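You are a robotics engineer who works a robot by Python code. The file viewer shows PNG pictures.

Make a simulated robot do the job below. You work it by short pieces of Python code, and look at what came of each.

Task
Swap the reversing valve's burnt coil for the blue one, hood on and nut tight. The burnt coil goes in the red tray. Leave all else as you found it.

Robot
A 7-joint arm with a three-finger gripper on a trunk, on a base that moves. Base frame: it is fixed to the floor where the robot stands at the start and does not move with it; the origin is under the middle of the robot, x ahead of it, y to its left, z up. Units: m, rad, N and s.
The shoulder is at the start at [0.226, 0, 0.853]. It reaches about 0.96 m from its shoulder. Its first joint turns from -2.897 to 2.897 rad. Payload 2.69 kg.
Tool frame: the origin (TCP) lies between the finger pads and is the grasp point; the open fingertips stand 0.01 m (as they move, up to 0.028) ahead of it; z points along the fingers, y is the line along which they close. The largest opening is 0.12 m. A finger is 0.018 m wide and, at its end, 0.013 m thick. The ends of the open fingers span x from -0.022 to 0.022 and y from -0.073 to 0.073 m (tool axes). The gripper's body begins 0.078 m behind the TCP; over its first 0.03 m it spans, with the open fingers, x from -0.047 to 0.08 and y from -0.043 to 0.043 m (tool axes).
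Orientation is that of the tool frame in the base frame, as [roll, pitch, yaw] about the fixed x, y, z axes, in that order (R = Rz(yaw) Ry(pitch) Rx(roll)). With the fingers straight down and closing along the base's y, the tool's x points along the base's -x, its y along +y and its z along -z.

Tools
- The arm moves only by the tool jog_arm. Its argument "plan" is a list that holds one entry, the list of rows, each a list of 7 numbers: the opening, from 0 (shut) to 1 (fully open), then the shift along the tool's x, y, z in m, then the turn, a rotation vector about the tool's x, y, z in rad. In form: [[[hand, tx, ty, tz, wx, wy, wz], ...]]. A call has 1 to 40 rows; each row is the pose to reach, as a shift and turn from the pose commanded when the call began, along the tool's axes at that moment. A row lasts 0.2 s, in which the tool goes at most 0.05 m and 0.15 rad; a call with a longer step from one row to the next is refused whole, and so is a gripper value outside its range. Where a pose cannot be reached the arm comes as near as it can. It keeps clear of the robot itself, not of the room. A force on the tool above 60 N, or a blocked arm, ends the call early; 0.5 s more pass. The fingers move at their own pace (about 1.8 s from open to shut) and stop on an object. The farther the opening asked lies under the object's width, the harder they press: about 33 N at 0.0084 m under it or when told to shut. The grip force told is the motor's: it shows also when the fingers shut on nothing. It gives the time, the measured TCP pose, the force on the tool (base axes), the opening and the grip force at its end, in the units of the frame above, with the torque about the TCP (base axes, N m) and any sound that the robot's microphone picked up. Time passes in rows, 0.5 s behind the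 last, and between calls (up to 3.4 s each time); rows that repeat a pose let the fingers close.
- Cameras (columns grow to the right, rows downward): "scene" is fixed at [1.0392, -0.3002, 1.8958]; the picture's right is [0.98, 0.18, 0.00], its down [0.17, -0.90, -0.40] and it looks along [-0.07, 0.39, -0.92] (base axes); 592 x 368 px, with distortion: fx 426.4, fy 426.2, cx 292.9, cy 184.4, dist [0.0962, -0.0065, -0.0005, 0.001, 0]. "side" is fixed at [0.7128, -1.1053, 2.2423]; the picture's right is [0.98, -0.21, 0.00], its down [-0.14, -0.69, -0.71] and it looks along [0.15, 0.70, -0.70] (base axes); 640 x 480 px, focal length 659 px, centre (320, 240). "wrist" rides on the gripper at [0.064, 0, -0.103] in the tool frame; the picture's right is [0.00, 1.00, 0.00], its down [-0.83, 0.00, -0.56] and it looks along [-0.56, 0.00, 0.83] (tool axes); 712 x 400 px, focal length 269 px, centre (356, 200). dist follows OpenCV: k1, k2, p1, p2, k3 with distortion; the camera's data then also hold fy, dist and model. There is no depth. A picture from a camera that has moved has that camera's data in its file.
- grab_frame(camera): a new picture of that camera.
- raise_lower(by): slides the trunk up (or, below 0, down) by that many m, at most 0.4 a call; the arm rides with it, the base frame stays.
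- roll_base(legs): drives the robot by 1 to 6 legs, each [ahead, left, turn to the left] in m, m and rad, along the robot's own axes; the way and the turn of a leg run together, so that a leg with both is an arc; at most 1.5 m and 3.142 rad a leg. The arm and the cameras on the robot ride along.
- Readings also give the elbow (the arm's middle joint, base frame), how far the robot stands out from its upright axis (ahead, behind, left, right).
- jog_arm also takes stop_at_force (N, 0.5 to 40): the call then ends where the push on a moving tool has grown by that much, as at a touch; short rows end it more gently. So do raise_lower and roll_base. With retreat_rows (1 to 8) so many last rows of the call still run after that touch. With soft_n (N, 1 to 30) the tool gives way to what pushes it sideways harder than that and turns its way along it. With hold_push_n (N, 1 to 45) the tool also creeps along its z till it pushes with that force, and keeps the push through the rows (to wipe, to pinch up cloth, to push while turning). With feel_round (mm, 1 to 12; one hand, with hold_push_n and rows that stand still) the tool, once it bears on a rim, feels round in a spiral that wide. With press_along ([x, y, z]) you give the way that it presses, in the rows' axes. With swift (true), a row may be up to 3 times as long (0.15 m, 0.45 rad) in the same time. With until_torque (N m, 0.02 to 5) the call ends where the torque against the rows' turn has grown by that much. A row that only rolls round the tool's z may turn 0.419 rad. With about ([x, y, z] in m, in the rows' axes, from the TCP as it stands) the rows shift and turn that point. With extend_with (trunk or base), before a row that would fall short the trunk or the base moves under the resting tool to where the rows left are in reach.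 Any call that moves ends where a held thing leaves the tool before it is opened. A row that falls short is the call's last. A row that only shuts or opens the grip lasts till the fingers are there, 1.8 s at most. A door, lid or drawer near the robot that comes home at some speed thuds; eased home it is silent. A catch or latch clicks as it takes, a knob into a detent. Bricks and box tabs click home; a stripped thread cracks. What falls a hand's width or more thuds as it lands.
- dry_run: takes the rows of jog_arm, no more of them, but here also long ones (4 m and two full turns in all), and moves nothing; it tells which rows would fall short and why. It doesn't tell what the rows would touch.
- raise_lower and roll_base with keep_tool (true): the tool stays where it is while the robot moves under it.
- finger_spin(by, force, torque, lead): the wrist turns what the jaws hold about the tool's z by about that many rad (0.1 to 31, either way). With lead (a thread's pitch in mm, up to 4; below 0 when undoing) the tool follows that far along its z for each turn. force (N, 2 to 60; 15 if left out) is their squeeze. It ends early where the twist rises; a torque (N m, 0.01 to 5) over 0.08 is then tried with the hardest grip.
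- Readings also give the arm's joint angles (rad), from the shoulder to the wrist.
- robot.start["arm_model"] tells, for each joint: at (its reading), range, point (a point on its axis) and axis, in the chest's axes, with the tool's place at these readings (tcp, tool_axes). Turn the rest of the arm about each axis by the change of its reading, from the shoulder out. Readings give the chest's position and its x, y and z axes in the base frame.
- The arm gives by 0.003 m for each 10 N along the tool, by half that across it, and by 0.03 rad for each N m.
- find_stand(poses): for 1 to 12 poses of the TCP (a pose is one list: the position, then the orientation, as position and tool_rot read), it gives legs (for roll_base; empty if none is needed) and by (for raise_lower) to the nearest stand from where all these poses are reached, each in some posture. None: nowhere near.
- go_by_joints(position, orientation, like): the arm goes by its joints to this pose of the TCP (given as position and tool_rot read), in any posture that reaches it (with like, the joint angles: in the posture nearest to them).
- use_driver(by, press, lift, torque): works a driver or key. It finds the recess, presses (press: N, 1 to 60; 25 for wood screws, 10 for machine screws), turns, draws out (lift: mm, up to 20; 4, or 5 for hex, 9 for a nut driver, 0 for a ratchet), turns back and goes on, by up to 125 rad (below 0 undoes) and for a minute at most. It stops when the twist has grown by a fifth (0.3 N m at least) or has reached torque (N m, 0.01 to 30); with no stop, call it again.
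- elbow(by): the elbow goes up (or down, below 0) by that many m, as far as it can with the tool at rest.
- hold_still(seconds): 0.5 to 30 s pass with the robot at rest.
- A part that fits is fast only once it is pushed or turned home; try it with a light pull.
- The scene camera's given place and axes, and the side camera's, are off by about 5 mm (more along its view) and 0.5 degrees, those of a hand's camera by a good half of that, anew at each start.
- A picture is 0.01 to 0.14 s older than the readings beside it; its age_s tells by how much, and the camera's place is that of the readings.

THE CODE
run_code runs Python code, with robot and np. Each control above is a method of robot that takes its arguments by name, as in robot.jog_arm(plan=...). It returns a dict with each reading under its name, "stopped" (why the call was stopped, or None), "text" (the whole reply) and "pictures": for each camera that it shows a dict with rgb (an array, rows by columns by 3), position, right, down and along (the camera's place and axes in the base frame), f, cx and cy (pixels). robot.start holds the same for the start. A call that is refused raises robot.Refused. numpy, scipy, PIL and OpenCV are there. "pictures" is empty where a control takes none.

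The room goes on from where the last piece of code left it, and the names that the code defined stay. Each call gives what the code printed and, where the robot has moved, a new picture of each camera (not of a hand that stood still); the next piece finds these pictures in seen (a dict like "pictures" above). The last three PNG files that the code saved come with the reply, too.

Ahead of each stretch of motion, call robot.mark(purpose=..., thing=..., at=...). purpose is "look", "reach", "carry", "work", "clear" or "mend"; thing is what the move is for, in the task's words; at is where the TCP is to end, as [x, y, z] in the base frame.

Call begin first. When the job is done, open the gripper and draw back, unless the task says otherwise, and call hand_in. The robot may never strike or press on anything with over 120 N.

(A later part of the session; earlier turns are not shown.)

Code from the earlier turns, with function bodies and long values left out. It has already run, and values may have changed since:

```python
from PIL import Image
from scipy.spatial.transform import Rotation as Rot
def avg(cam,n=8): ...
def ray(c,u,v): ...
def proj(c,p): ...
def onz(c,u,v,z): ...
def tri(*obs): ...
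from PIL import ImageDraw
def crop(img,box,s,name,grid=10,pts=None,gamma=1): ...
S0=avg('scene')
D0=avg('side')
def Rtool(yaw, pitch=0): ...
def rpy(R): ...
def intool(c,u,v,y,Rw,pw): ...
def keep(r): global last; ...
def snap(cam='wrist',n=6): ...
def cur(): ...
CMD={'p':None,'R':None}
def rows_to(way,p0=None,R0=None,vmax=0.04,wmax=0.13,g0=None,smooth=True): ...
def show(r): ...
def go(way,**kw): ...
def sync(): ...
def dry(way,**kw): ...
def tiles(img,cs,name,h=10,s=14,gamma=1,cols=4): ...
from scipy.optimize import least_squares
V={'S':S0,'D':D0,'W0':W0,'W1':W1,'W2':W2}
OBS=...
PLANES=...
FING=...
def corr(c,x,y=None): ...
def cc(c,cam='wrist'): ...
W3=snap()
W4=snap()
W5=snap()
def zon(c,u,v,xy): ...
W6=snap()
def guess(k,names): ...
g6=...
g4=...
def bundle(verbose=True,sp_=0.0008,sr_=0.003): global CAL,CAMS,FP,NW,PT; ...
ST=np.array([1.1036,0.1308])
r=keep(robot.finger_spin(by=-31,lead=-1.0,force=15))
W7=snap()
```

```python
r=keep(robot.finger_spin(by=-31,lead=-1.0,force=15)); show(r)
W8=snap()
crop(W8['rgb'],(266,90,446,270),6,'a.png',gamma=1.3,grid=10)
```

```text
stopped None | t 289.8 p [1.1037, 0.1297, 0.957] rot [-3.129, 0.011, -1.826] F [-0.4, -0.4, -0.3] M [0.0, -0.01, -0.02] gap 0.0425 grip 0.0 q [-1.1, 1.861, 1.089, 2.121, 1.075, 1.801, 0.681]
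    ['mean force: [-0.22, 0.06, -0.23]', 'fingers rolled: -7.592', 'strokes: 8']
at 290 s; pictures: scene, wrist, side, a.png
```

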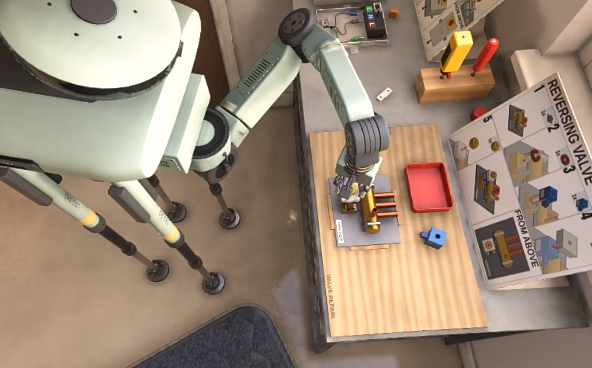

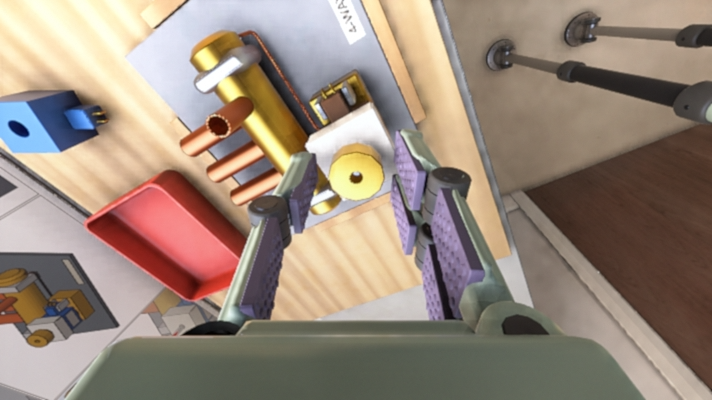

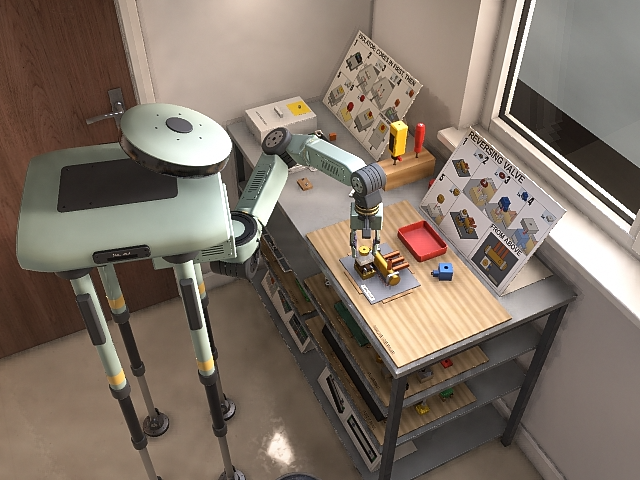

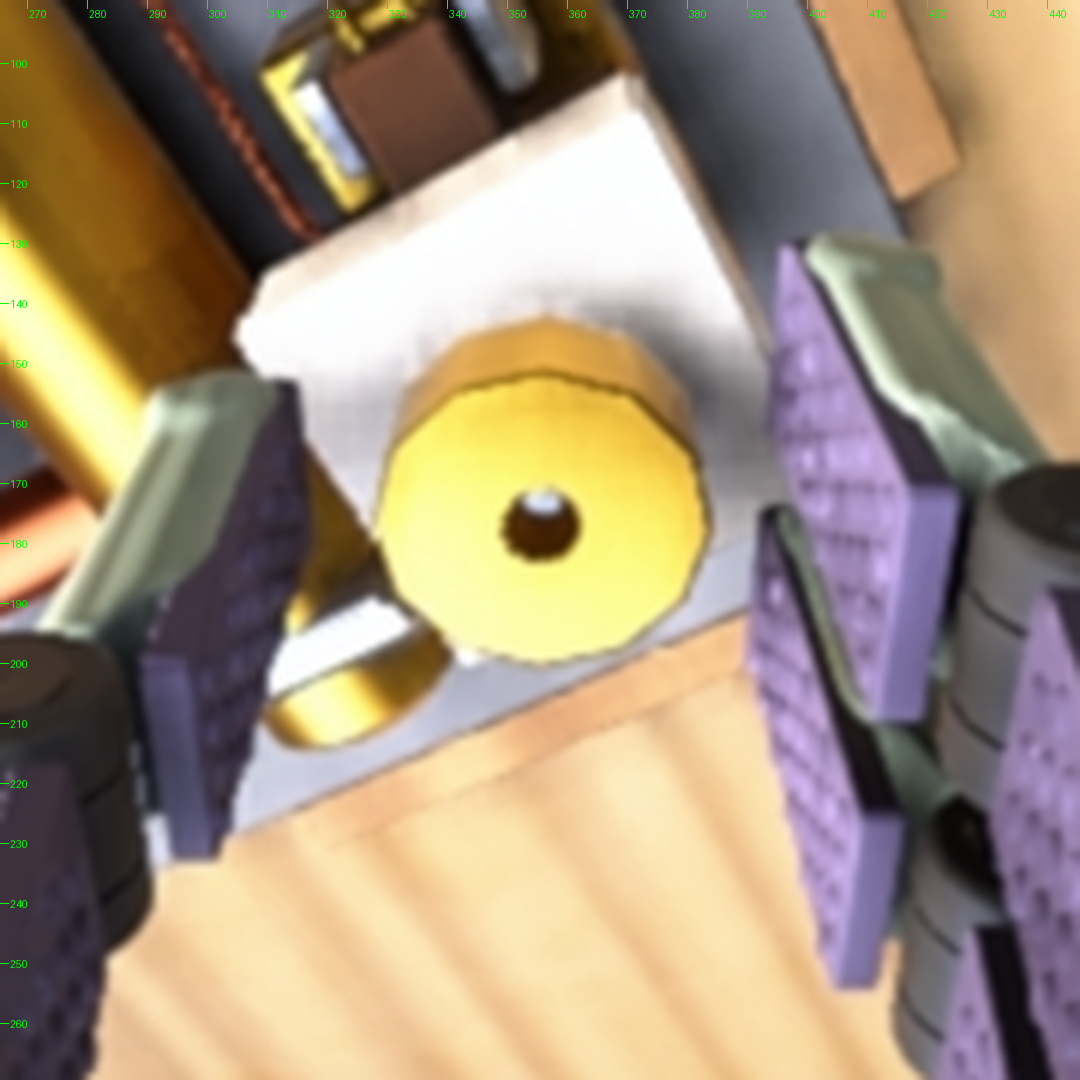

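```python
ROLL=0.293+7.679+10.297+9.774+7.592
r=keep(robot.finger_spin(by=-31,lead=-1.0,force=15)); show(r)
W9=snap()
crop(W9['rgb'],(266,90,446,270),6,'a.png',gamma=1.3,grid=10)
```

```text
stopped it turns too hard, or the strokes slip, at about 0.54 N m | t 342.2 p [1.1034, 0.1289, 0.9587] rot [-3.139, 0.03, -2.464] F [-0.1, 0.9, -0.7] M [-0.01, -0.01, 0.01] gap 0.0425 grip 0.1 q [-1.014, 1.726, 1.014, 2.129, 1.152, 1.948, 1.237]
    ['mean force: [0.31, 0.04, -0.14]', 'fingers rolled: -4.067', 'strokes: 6', 'stopped: it turns too hard, or the strokes slip, at about 0.54 N m']
at 342 s; pictures: scene, wrist, side, a.png
```

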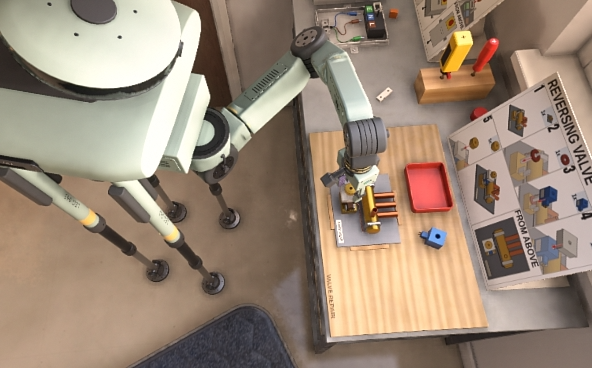

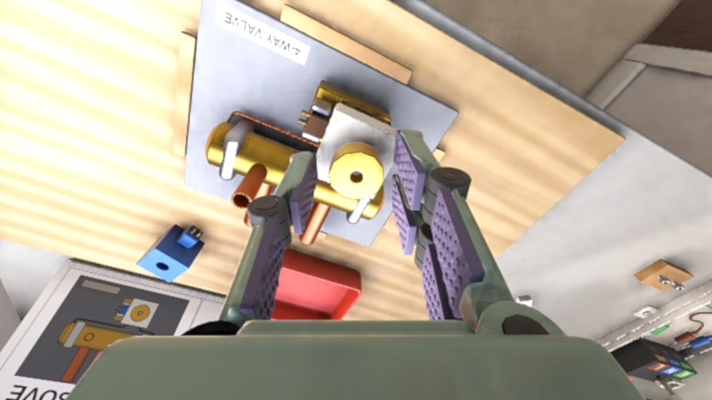

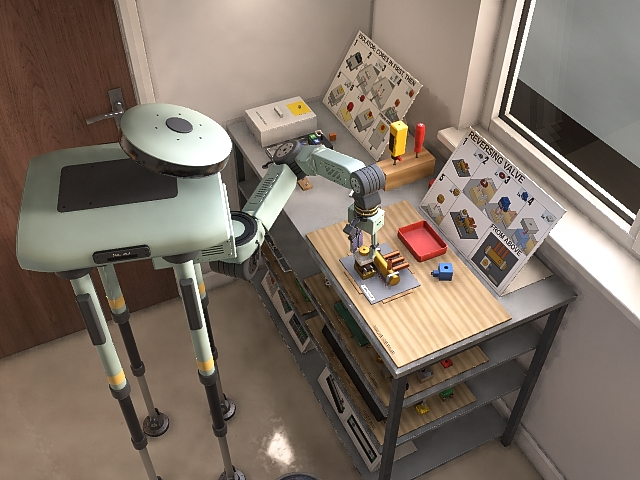

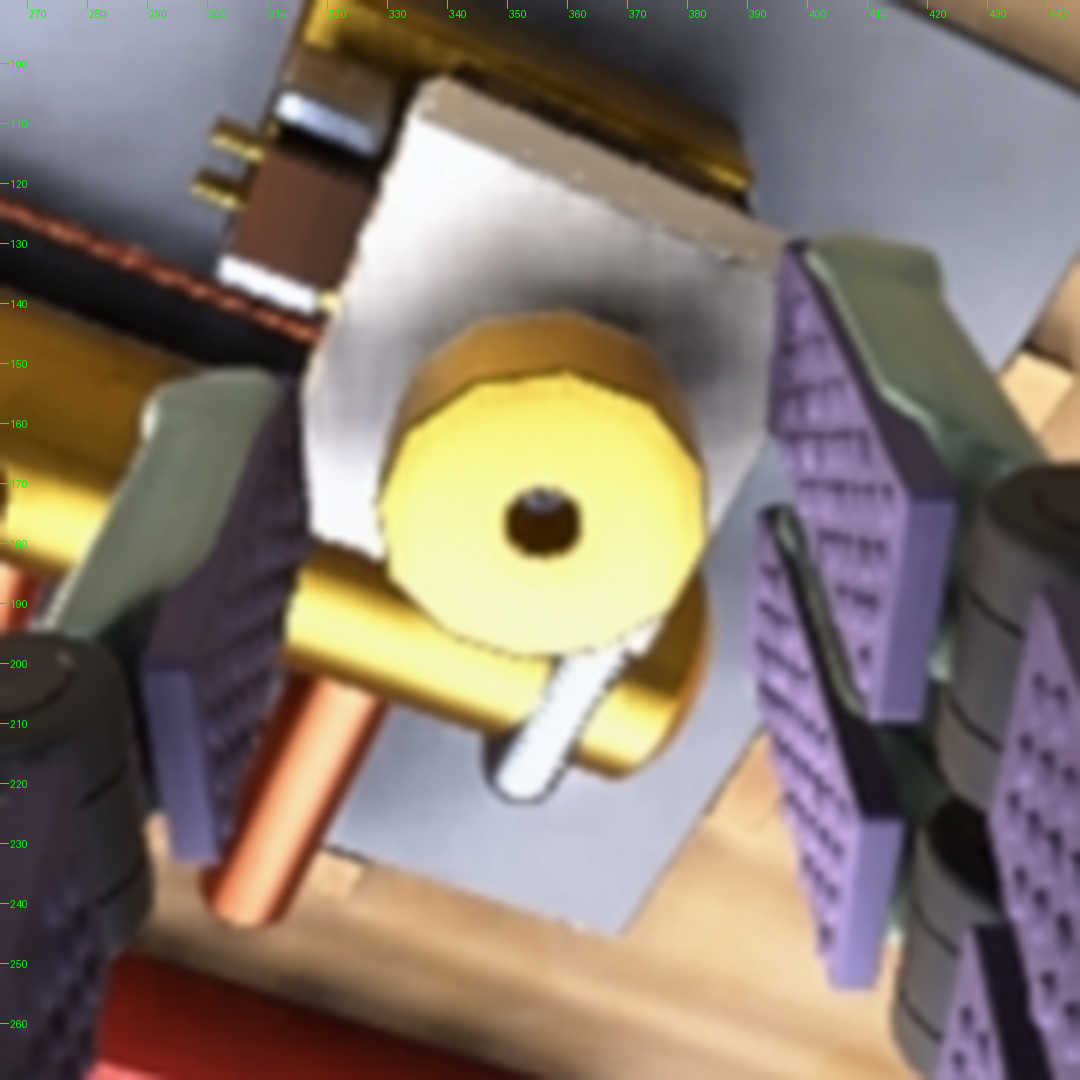

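```python
ROLL+=4.067
S1=avg('scene');D1=avg('side')
def side_by(imgs,box,s,name,gamma=1):
    x0,y0,x1,y1=box
    ims=[Image.fromarray((255*(i[y0:y1,x0:x1]/255.)**gamma).astype(np.uint8)).resize(((x1-x0)*s,(y1-y0)*s),Image.LANCZOS) for i in imgs]
    o=Image.new('RGB',(sum(i.width for i in ims),ims[0].height));x=0
    for i in ims:o.paste(i,(x,0));x+=i.width
    o.save(name)
side_by([S0['rgb'],S1['rgb']],(320,160,410,255),8,'a.png')
side_by([D0['rgb'],D1['rgb']],(335,225,425,310),8,'b.png')
V['W9']=W9
g9=guess('W9',['plateFL','plateBR','plateBL','cleatR','cleatL','pipe','boardFL','bluehole','blue1','blue3','blue4','hoodFR']);print(g9)
tiles(W9['rgb'],list(g9.values()),'c.png',gamma=1.3)
del V['W9']
print(ROLL/6.283)
```

```text
{'plateFL': (np.float64(458.3), np.float64(113.7)), 'plateBR': (np.float64(182.2), np.float64(185.9)), 'plateBL': (np.float64(368.0), np.float64(247.3)), 'cleatR': (np.float64(283.8), np.float64(3.6)), 'cleatL': (np.float64(412.9), np.float64(71.8)), 'pipe': (np.float64(239.7), np.float64(201.9)), 'boardFL': (np.float64(627.4), np.float64(140.0)), 'bluehole': (np.float64(161.4), np.float64(266.8)), 'blue1': (np.float64(188.0), np.float64(268.9)), 'blue3': (np.float64(135.0), np.float64(264.2)), 'blue4': (np.float64(153.9), np.float64(248.2)), 'hoodFR': (np.float64(334.1), np.float64(111.0))}
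6.318955912780519
at 342 s; pictures: a.png, b.png, c.png
```

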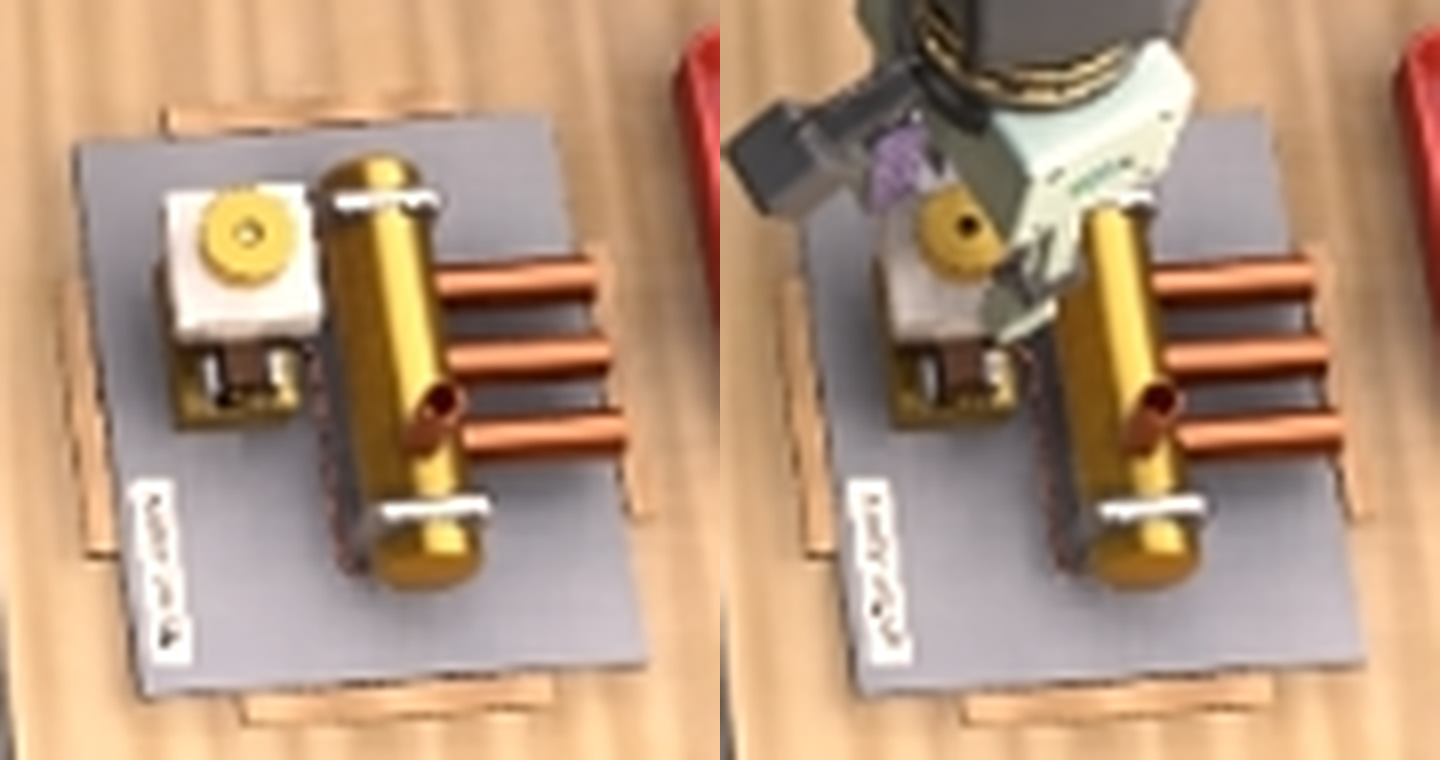

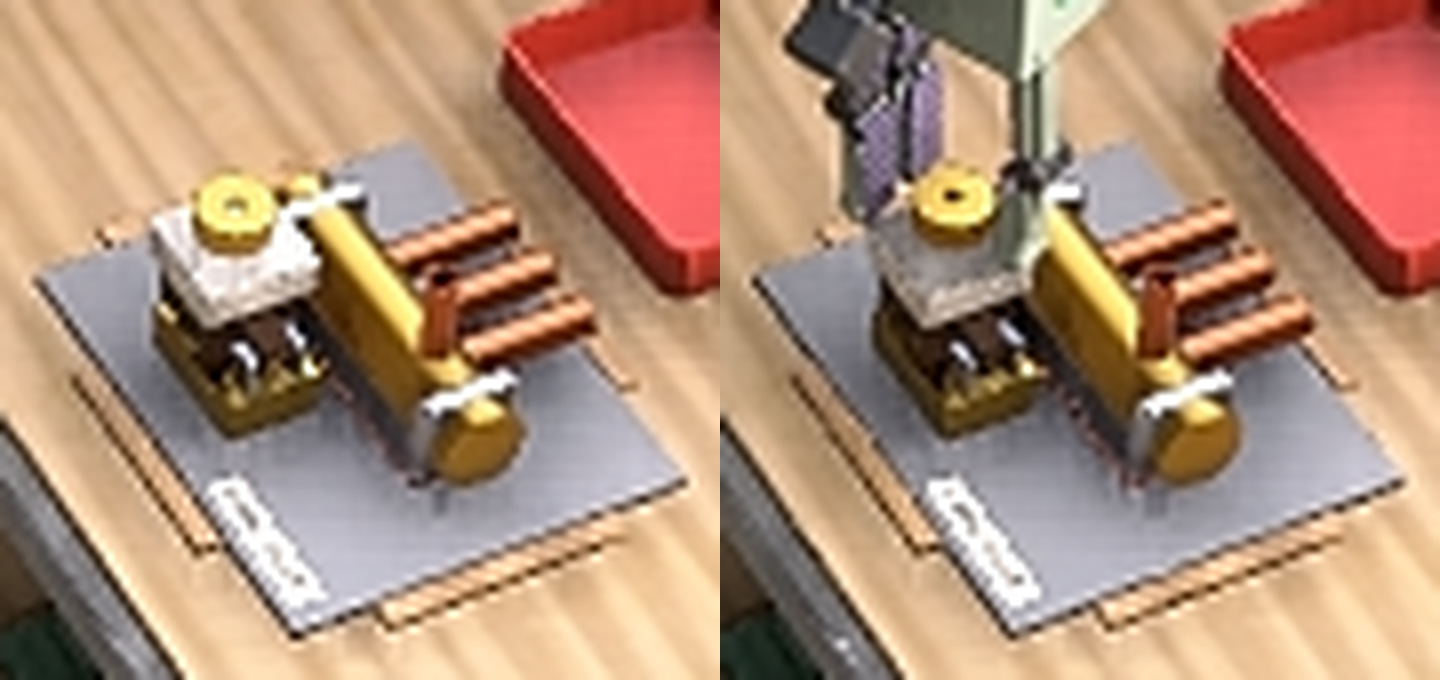

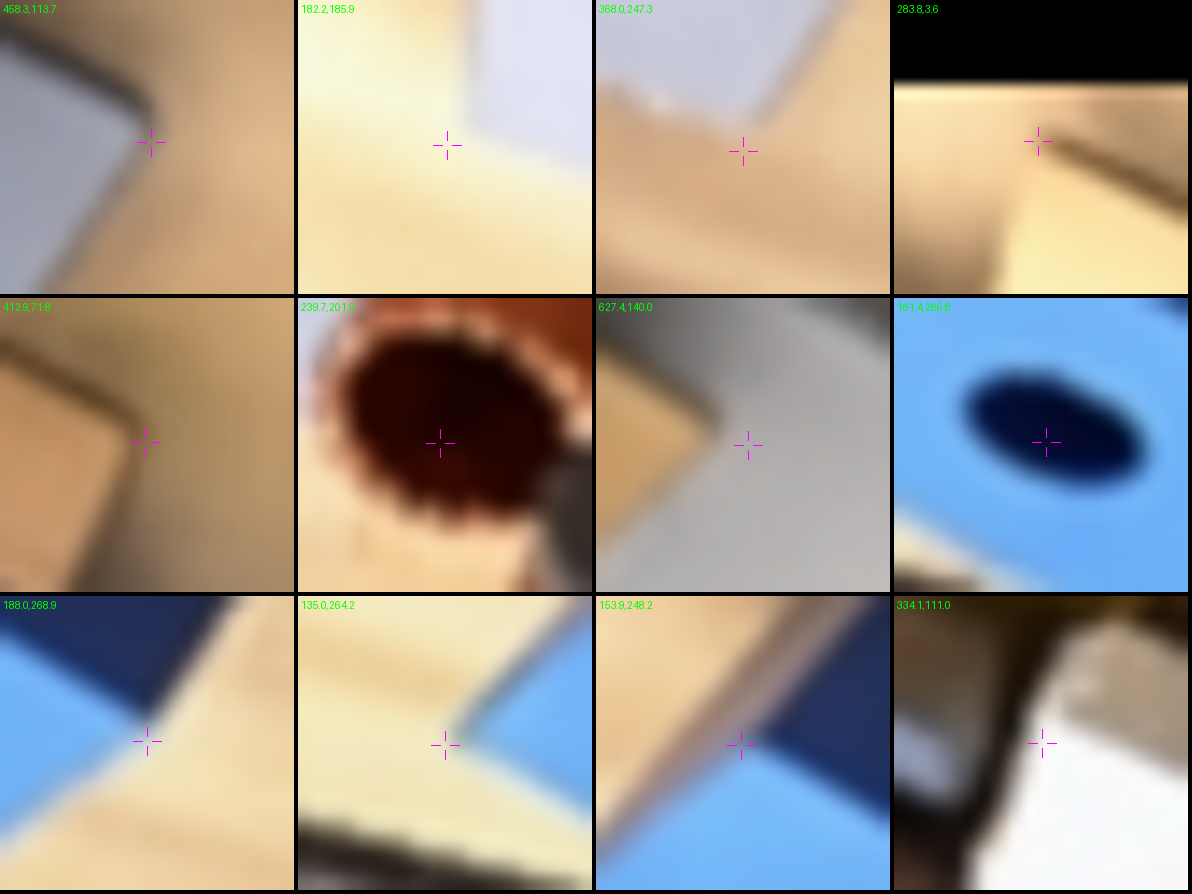

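```python
def pnp(W,obs,verbose=True,sp=0.001,sr=0.003):
    c0=cc(W)
    def cam(y):
        dp=np.cross(y[3:],c0['position']-W['p']); return corr(W,CAL['wrist'],np.r_[y[:3]+dp,y[3:]])
    def res(y):
        c=cam(y); return np.r_[np.concatenate([(proj(c,PT[n])-uv)/0.45 for n,uv in obs.items()]),y[:3]/sp,y[3:]/sr]
    s=least_squares(res,np.zeros(6),x_scale=0.001,loss='soft_l1',f_scale=2)
    y=s.x;c=cam(y);c['p']=W['p']+y[:3];c['R']=Rot.from_rotvec(y[3:]).as_matrix()@W['R']
    if verbose: print('pose corr',y,'tcp',c['p'],'res',{n:np.round(proj(c,PT[n])-uv,1) for n,uv in obs.items()})
    return c
c9=pnp(W9,{'cleatR':(284.5,3.3),'cleatL':(412.3,70.7),'boardFL':(625.7,138.6),'bluehole':(162,266),'blue1':(188.4,267.8),'blue3':(135.6,263.7),'blue4':(155.2,247.7)})
for n,uv in {'plateFL':(458.3,112.2),'plateBR':(183.6,185),'plateBL':(368.8,246),'pipe':(240.6,200.6)}.items(): print(n,onz(c9,*uv,PT[n][2])-PT[n])
for z in (0.942,0.943,0.944): print(onz(c9,355.9,176.6,z))
print(c9['R'])
for ya in (-0.6,-0.3,0.0):
    sync();CMD['g']=0.35
    dry([([*ST,0.958],Rtool(ya),0.35),([*ST,0.958],Rtool(ya+1.6),0.1),([*ST,0.958],Rtool(ya+3.14),0.1)],wmax=0.3)
```

```text
pose corr [ 0.0004 -0.      0.0015  0.0013  0.0022 -0.0009] tcp [1.1038 0.1289 0.9602] res {'cleatR': array([-0.3, -0. ]), 'cleatL': array([0.3, 0.3]), 'boardFL': array([0.1, 0. ]), 'bluehole': array([ 0.1, -0. ]), 'blue1': array([0.2, 0.3]), 'blue3': array([ 0.2, -0.2]), 'blue4': array([-0.5, -0.3])}
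plateFL [-0.0005  0.0001  0.    ]
plateBR [-0.0007  0.0005  0.    ]
plateBL [-0.0007  0.0004  0.    ]
pipe [0.0002 0.0001 0.    ]
[1.1029 0.1306 0.942 ]
[1.1024 0.1302 0.943 ]
[1.102  0.1298 0.944 ]
[[-0.7793 -0.6262  0.0228]
 [-0.6259  0.7797  0.0181]
 [-0.0291 -0.0002 -0.9996]]
every row is in reach
every row is in reach
every row is in reach
at 342 s; pictures: scene, wrist, side
```

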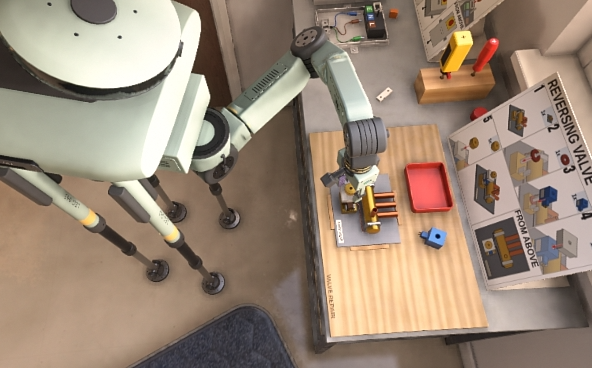

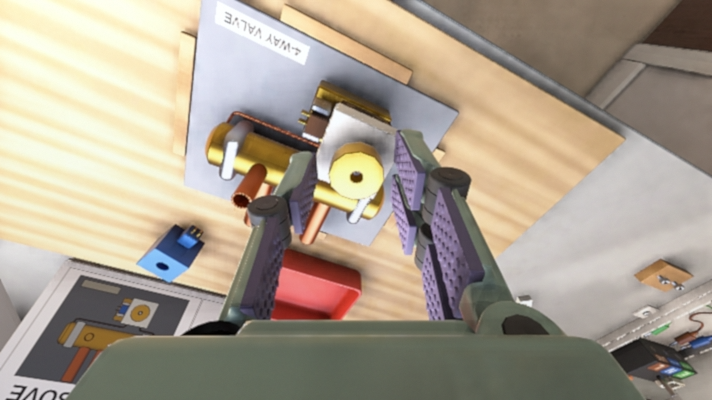

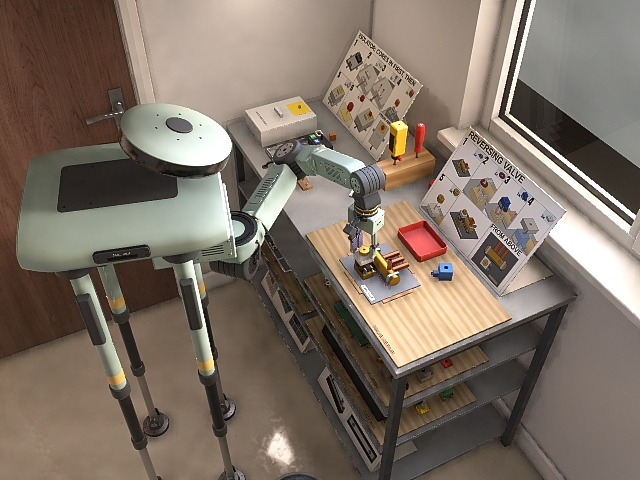

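```python
ST=np.array([1.1031,0.1310])
CMD.update(p=c9['p'],R=c9['R'],g=0.35)
robot.mark(purpose='work',thing='nut',at=[*ST,0.9575])
r=go([([*ST,0.9575],Rtool(-0.25),0.35)])
W10=snap()
crop(W10['rgb'],(266,90,446,270),6,'a.png',gamma=1.3,grid=10)
```

```text
stopped None | t 344.2 p [1.1015, 0.1307, 0.9567] rot [3.137, 0.005, 2.887] F [-0.3, -0.6, 0.3] M [0.04, 0.01, -0.01] gap 0.0425 grip 0.1 q [-1.1, 1.852, 1.091, 2.122, 1.073, 1.805, 2.25]
    ["joints allow a turn about the tool's z of: [0.873, -1.222]"]
at 344 s; pictures: scene, wrist, side, a.png
```

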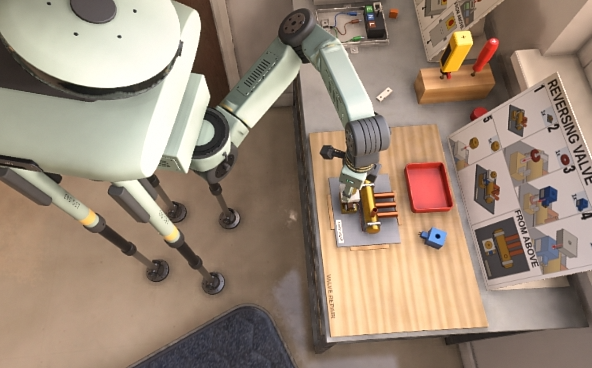

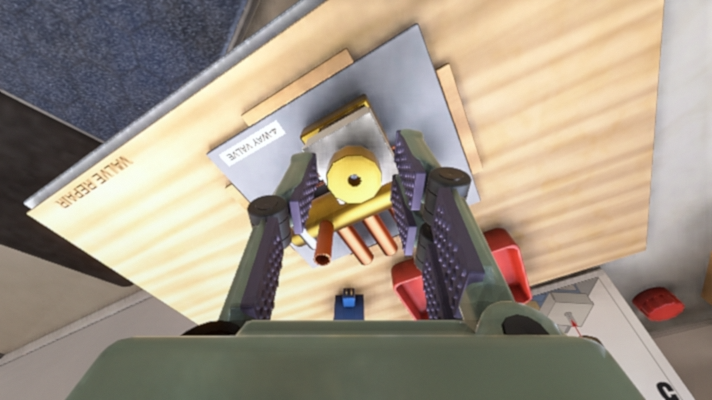

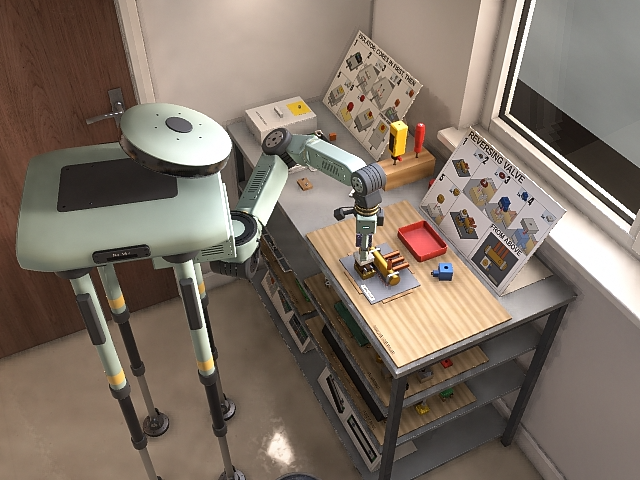

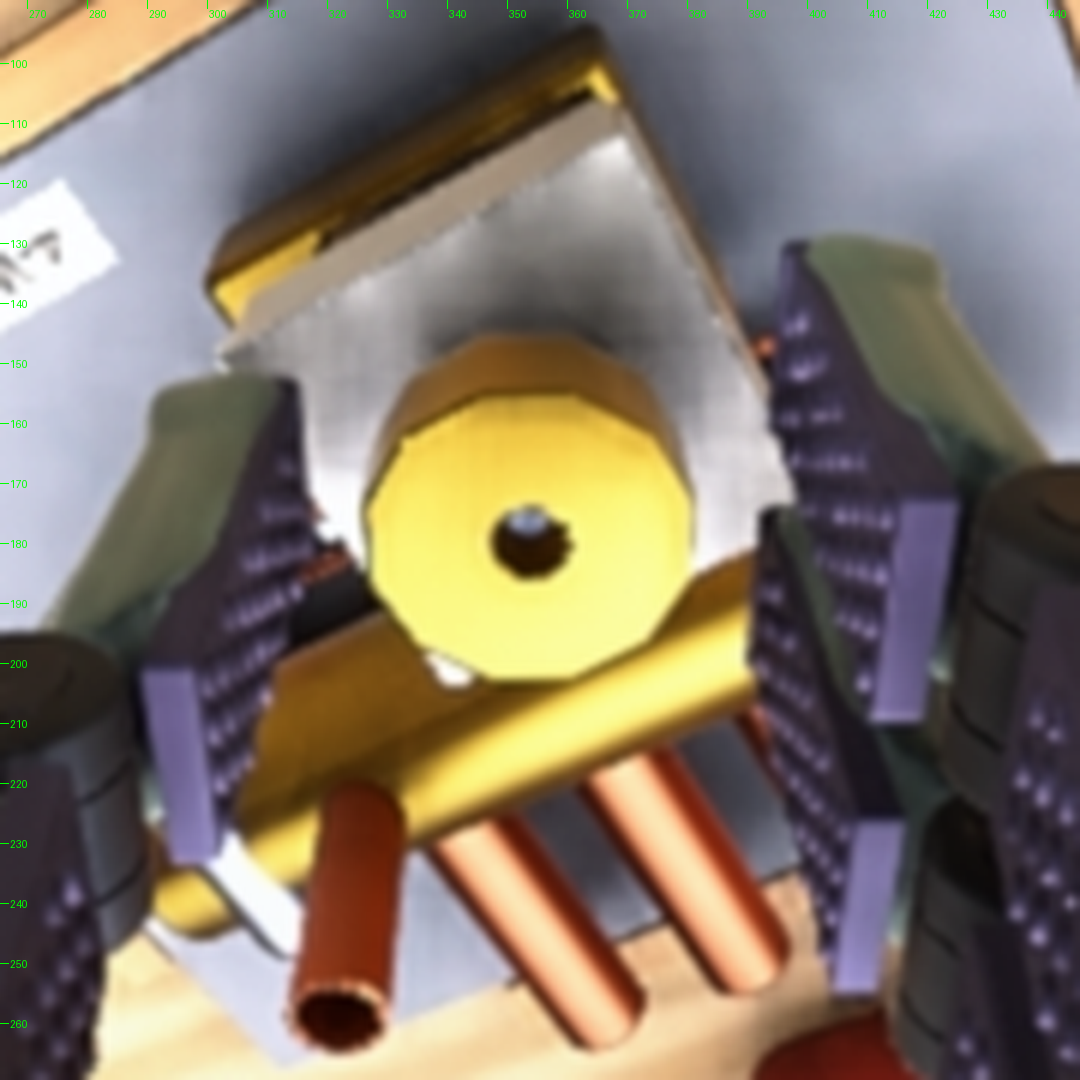

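```python
def tool_pt(W,u,v,zt):
    o,d=ray(cc(W),u,v);o=W['R'].T@(o-W['p']);d=W['R'].T@d
    return o+d*(zt-o[2])/d[2]
print(tool_pt(W10,353.8,179.8,0.015),tool_pt(W3,355.7,178.4,0.016))
q=tool_pt(W10,353.8,179.8,0.015)
dx,dy=float(q[0]),float(q[1])
n=16;A=2.4
rows=[[0.19,dx,dy,0,0,0,0],[0.19,dx,dy,0,0,0,0],[0.19,dx,dy,0,0,0,0]]+[[0.19,dx,dy,-0.001*A*i/n/6.283,0,0,-A*i/n] for i in range(1,n+1)]
r=keep(robot.jog_arm(plan=[rows],until_torque=0.25)); show(r)
W11=snap()
crop(W11['rgb'],(266,90,446,270),6,'a.png',gamma=1.3,grid=10)
```

```text
[-0.0017 -0.0004  0.015 ] [-0.0002  0.0015  0.016 ]
stopped stopped in row 7: the torque grew by the amount asked; the commanded pose is now the measured one | t 346.3 p [1.1033, 0.1294, 0.9548] rot [3.141, 0.009, -2.902] F [1.0, -0.8, 0.1] M [0.03, 0.04, 0.03] gap 0.0279 grip 16.8 q [-1.145, 1.944, 1.138, 2.119, 1.031, 1.714, 1.81]
    ["joints allow a turn about the tool's z of: [1.222, -0.698]", 'stopped in row 7: the torque grew by the amount asked; the commanded pose is now the measured one']
at 346 s; pictures: scene, wrist, side, a.png
```

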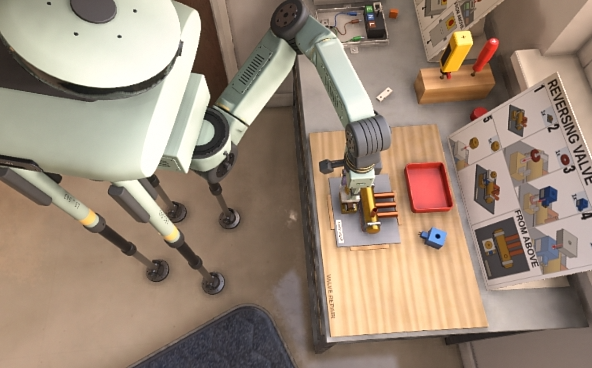

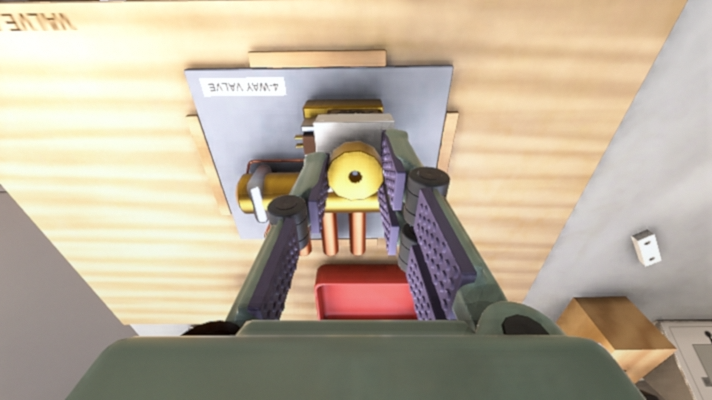

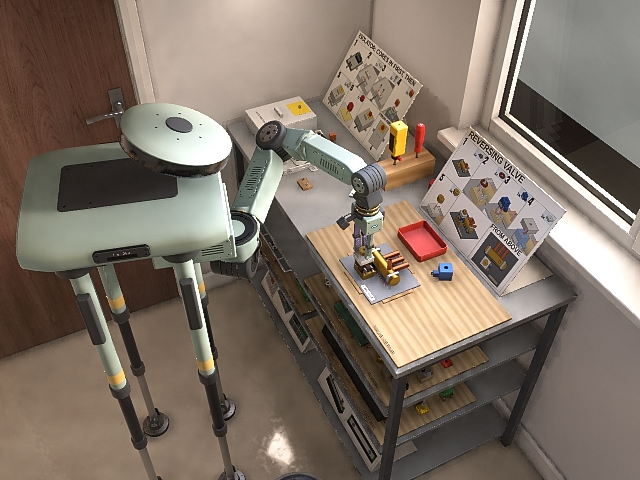

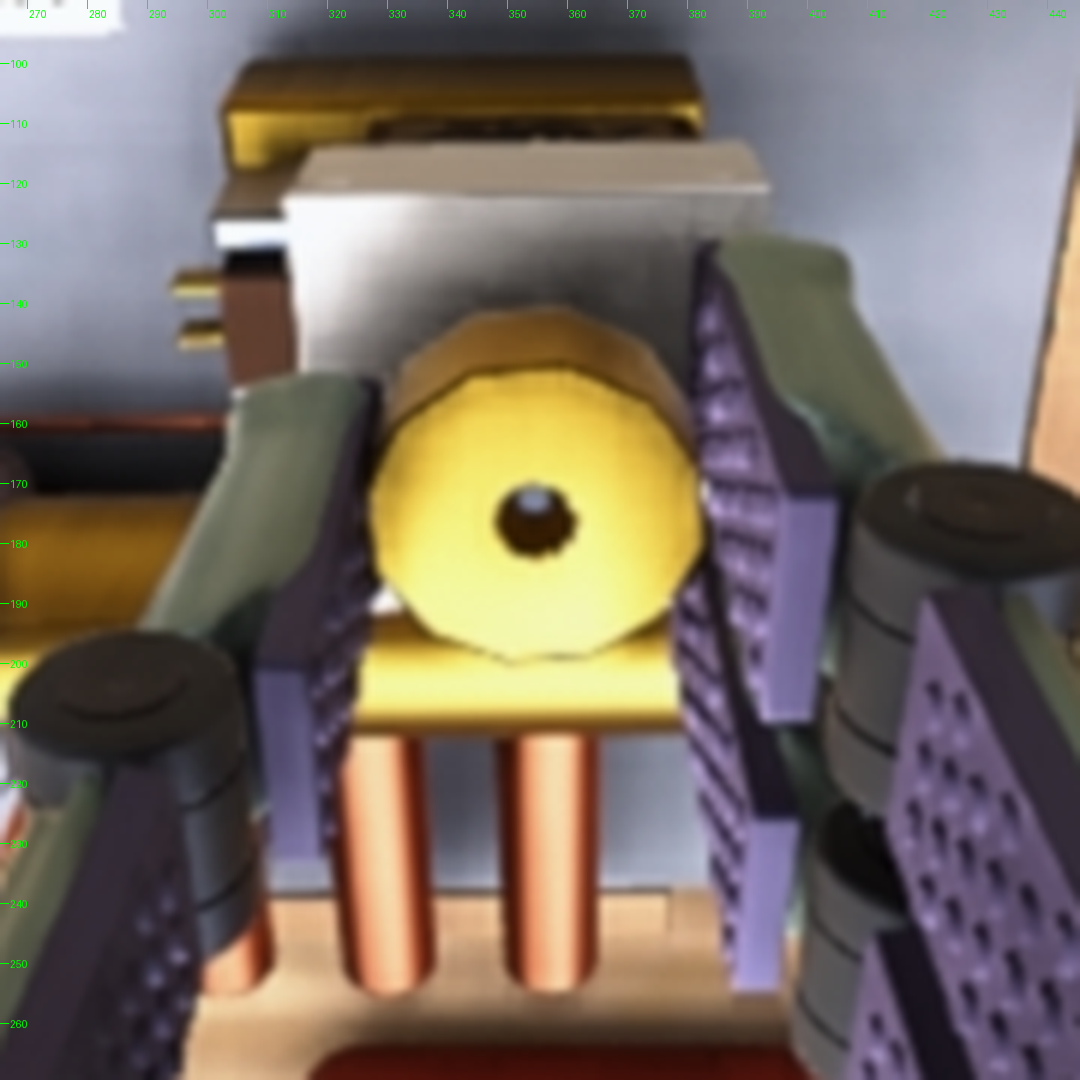

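```python
sync();CMD['g']=0.19
p=CMD['p'].copy()
robot.mark(purpose='work',thing='nut',at=[p[0],p[1],p[2]+0.016])
r=go([(p+[0,0,0.016],CMD['R'],0.19)],vmax=0.002,stop_at_force=5)
W12=snap()
crop(W12['rgb'],(266,90,446,270),6,'a.png',gamma=1.3,grid=10)
```

```text
stopped stopped in row 2: the force on the tool changed by as much as was asked; the commanded pose now lies on the row's line, as far along as the tool got | t 347.3 p [1.1034, 0.1293, 0.9548] rot [3.141, 0.009, -2.904] F [0.0, -0.2, -0.2] M [0.02, 0.0, 0.02] gap 0.0279 grip 15.7 q [-1.143, 1.943, 1.136, 2.121, 1.033, 1.714, 1.81]
    ["joints allow a turn about the tool's z of: [1.222, -0.698]", "stopped in row 2: the force on the tool changed by as much as was asked; the commanded pose now lies on the row's line, as far along as the tool got"]
at 347 s; pictures: scene, wrist, side, a.png
```

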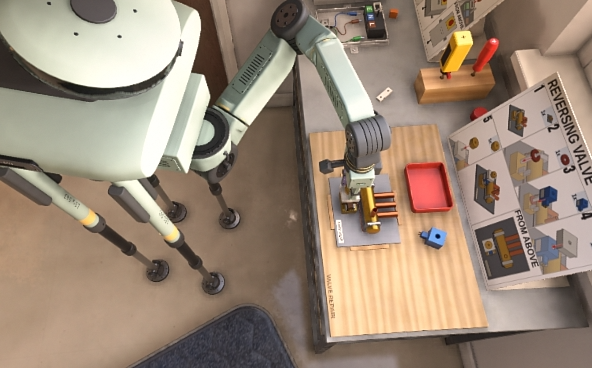

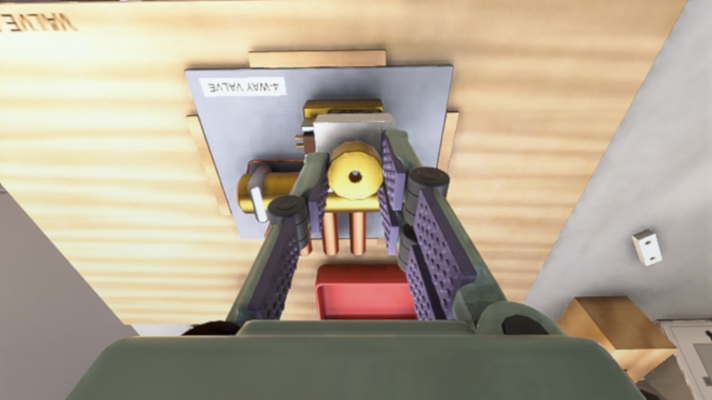

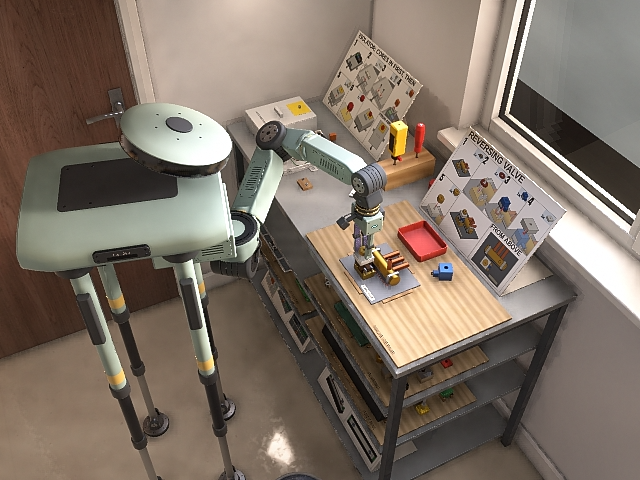

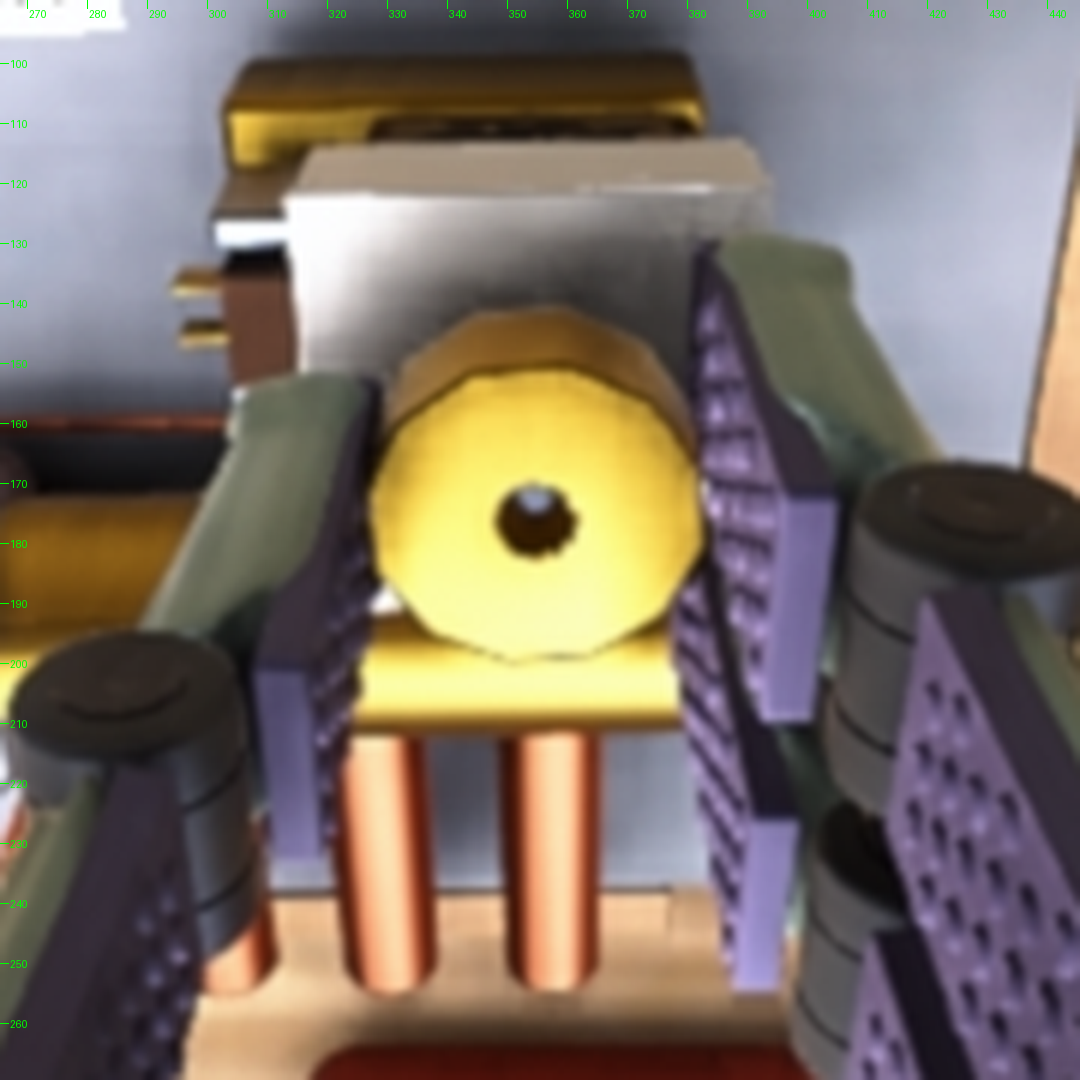

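```python
Ws={'W3':W3,'W4':W4,'W5':W5,'W6':W6,'W7':W7,'W8':W8,'W9':W9,'W10':W10,'W11':W11,'W12':W12}
o=Image.new('RGB',(5*260,2*260))
for i,(k,w) in enumerate(Ws.items()):
    im=Image.fromarray(w['rgb'][168:188,345:365]).resize((260,260),Image.BICUBIC);ImageDraw.Draw(im).text((2,2),k,fill=(255,0,0));o.paste(im,((i%5)*260,(i//5)*260))
o.save('a.png')
S2=avg('scene');D2=avg('side')
side_by([D0['rgb'],D1['rgb'],D2['rgb']],(348,235,384,280),13,'b.png')
V['tmp']=W11
g=guess('tmp',['plateFL','plateFR','cleatR','cleatL','boardBR','hoodFR','hoodFL','plateBL']);print(g)
tiles(W11['rgb'],list(g.values()),'c.png',gamma=1.3);del V['tmp']
```

```text
{'plateFL': (np.float64(452.8), np.float64(67.1)), 'plateFR': (np.float64(184.6), np.float64(70.7)), 'cleatR': (np.float64(248.4), np.float64(51.7)), 'cleatL': (np.float64(386.1), np.float64(50.2)), 'boardBR': (np.float64(123.6), np.float64(323.8)), 'hoodFR': (np.float64(313.4), np.float64(122.8)), 'hoodFL': (np.float64(394.2), np.float64(122.3)), 'plateBL': (np.float64(423.4), np.float64(237.1))}
at 347 s; pictures: a.png, b.png, c.png
```

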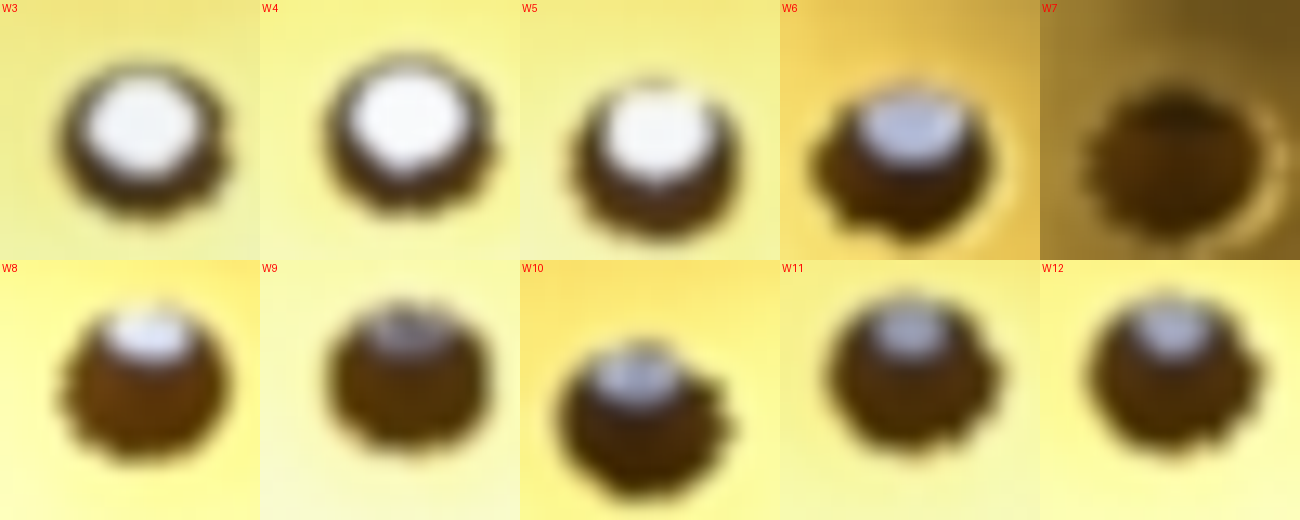

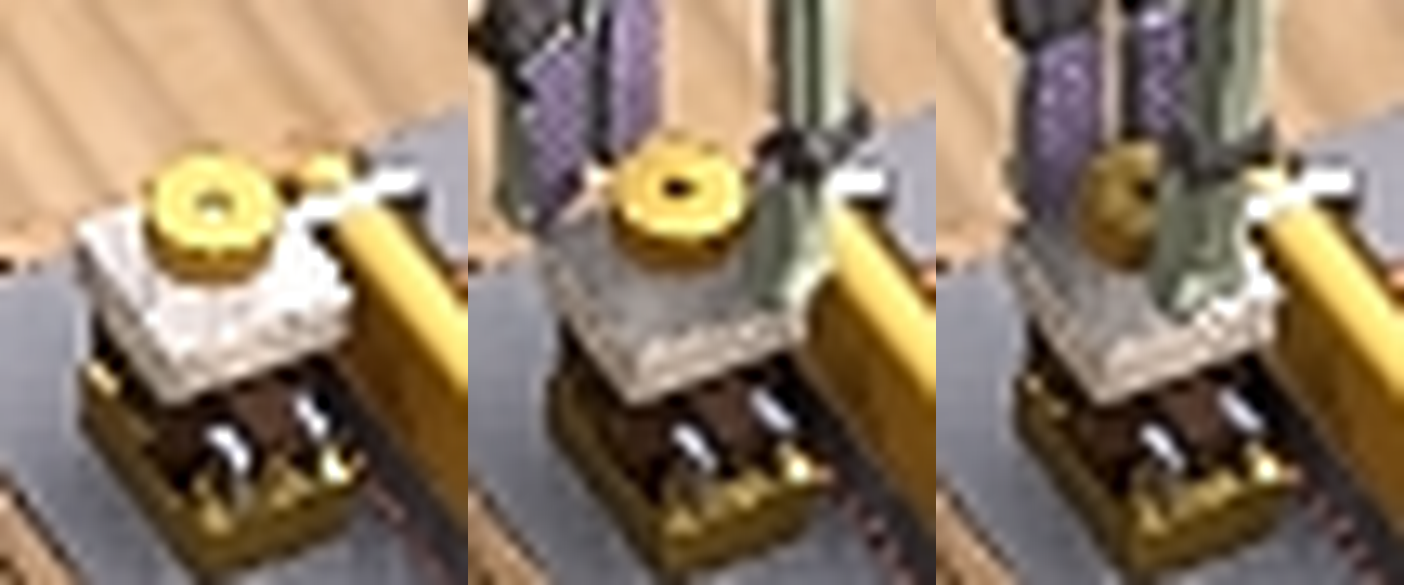

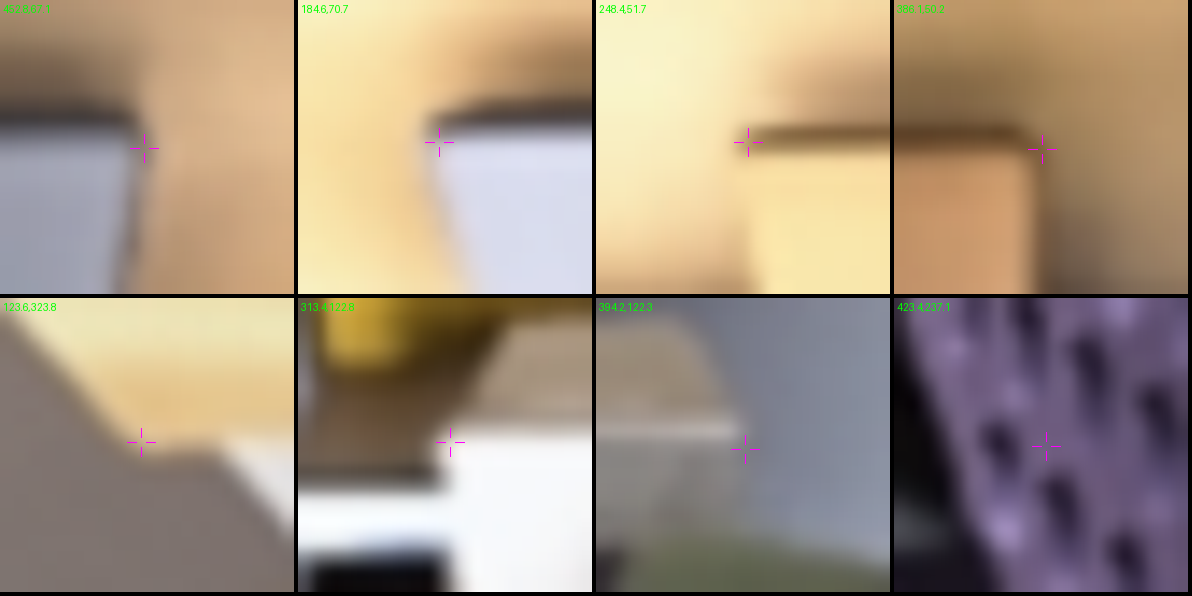

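```python
rows=[[0.17,0,0,-0.0008,0,0,-0.04*i] for i in range(1,10)]
r=keep(robot.jog_arm(plan=[rows],until_torque=0.3)); show(r)
W13=snap()
crop(W13['rgb'],(266,90,446,270),6,'a.png',gamma=1.3,grid=10)
```

```text
stopped None | t 349.4 p [1.1033, 0.1297, 0.9551] rot [-3.137, 0.009, -2.545] F [-0.3, -0.6, -0.3] M [-0.02, 0.01, -0.02] gap 0.0279 grip 25.8 q [-1.152, 1.955, 1.141, 2.121, 1.026, 1.702, 1.459]
    ["joints allow a turn about the tool's z of: [1.571, -0.698]"]
at 349 s; pictures: scene, wrist, side, a.png
```

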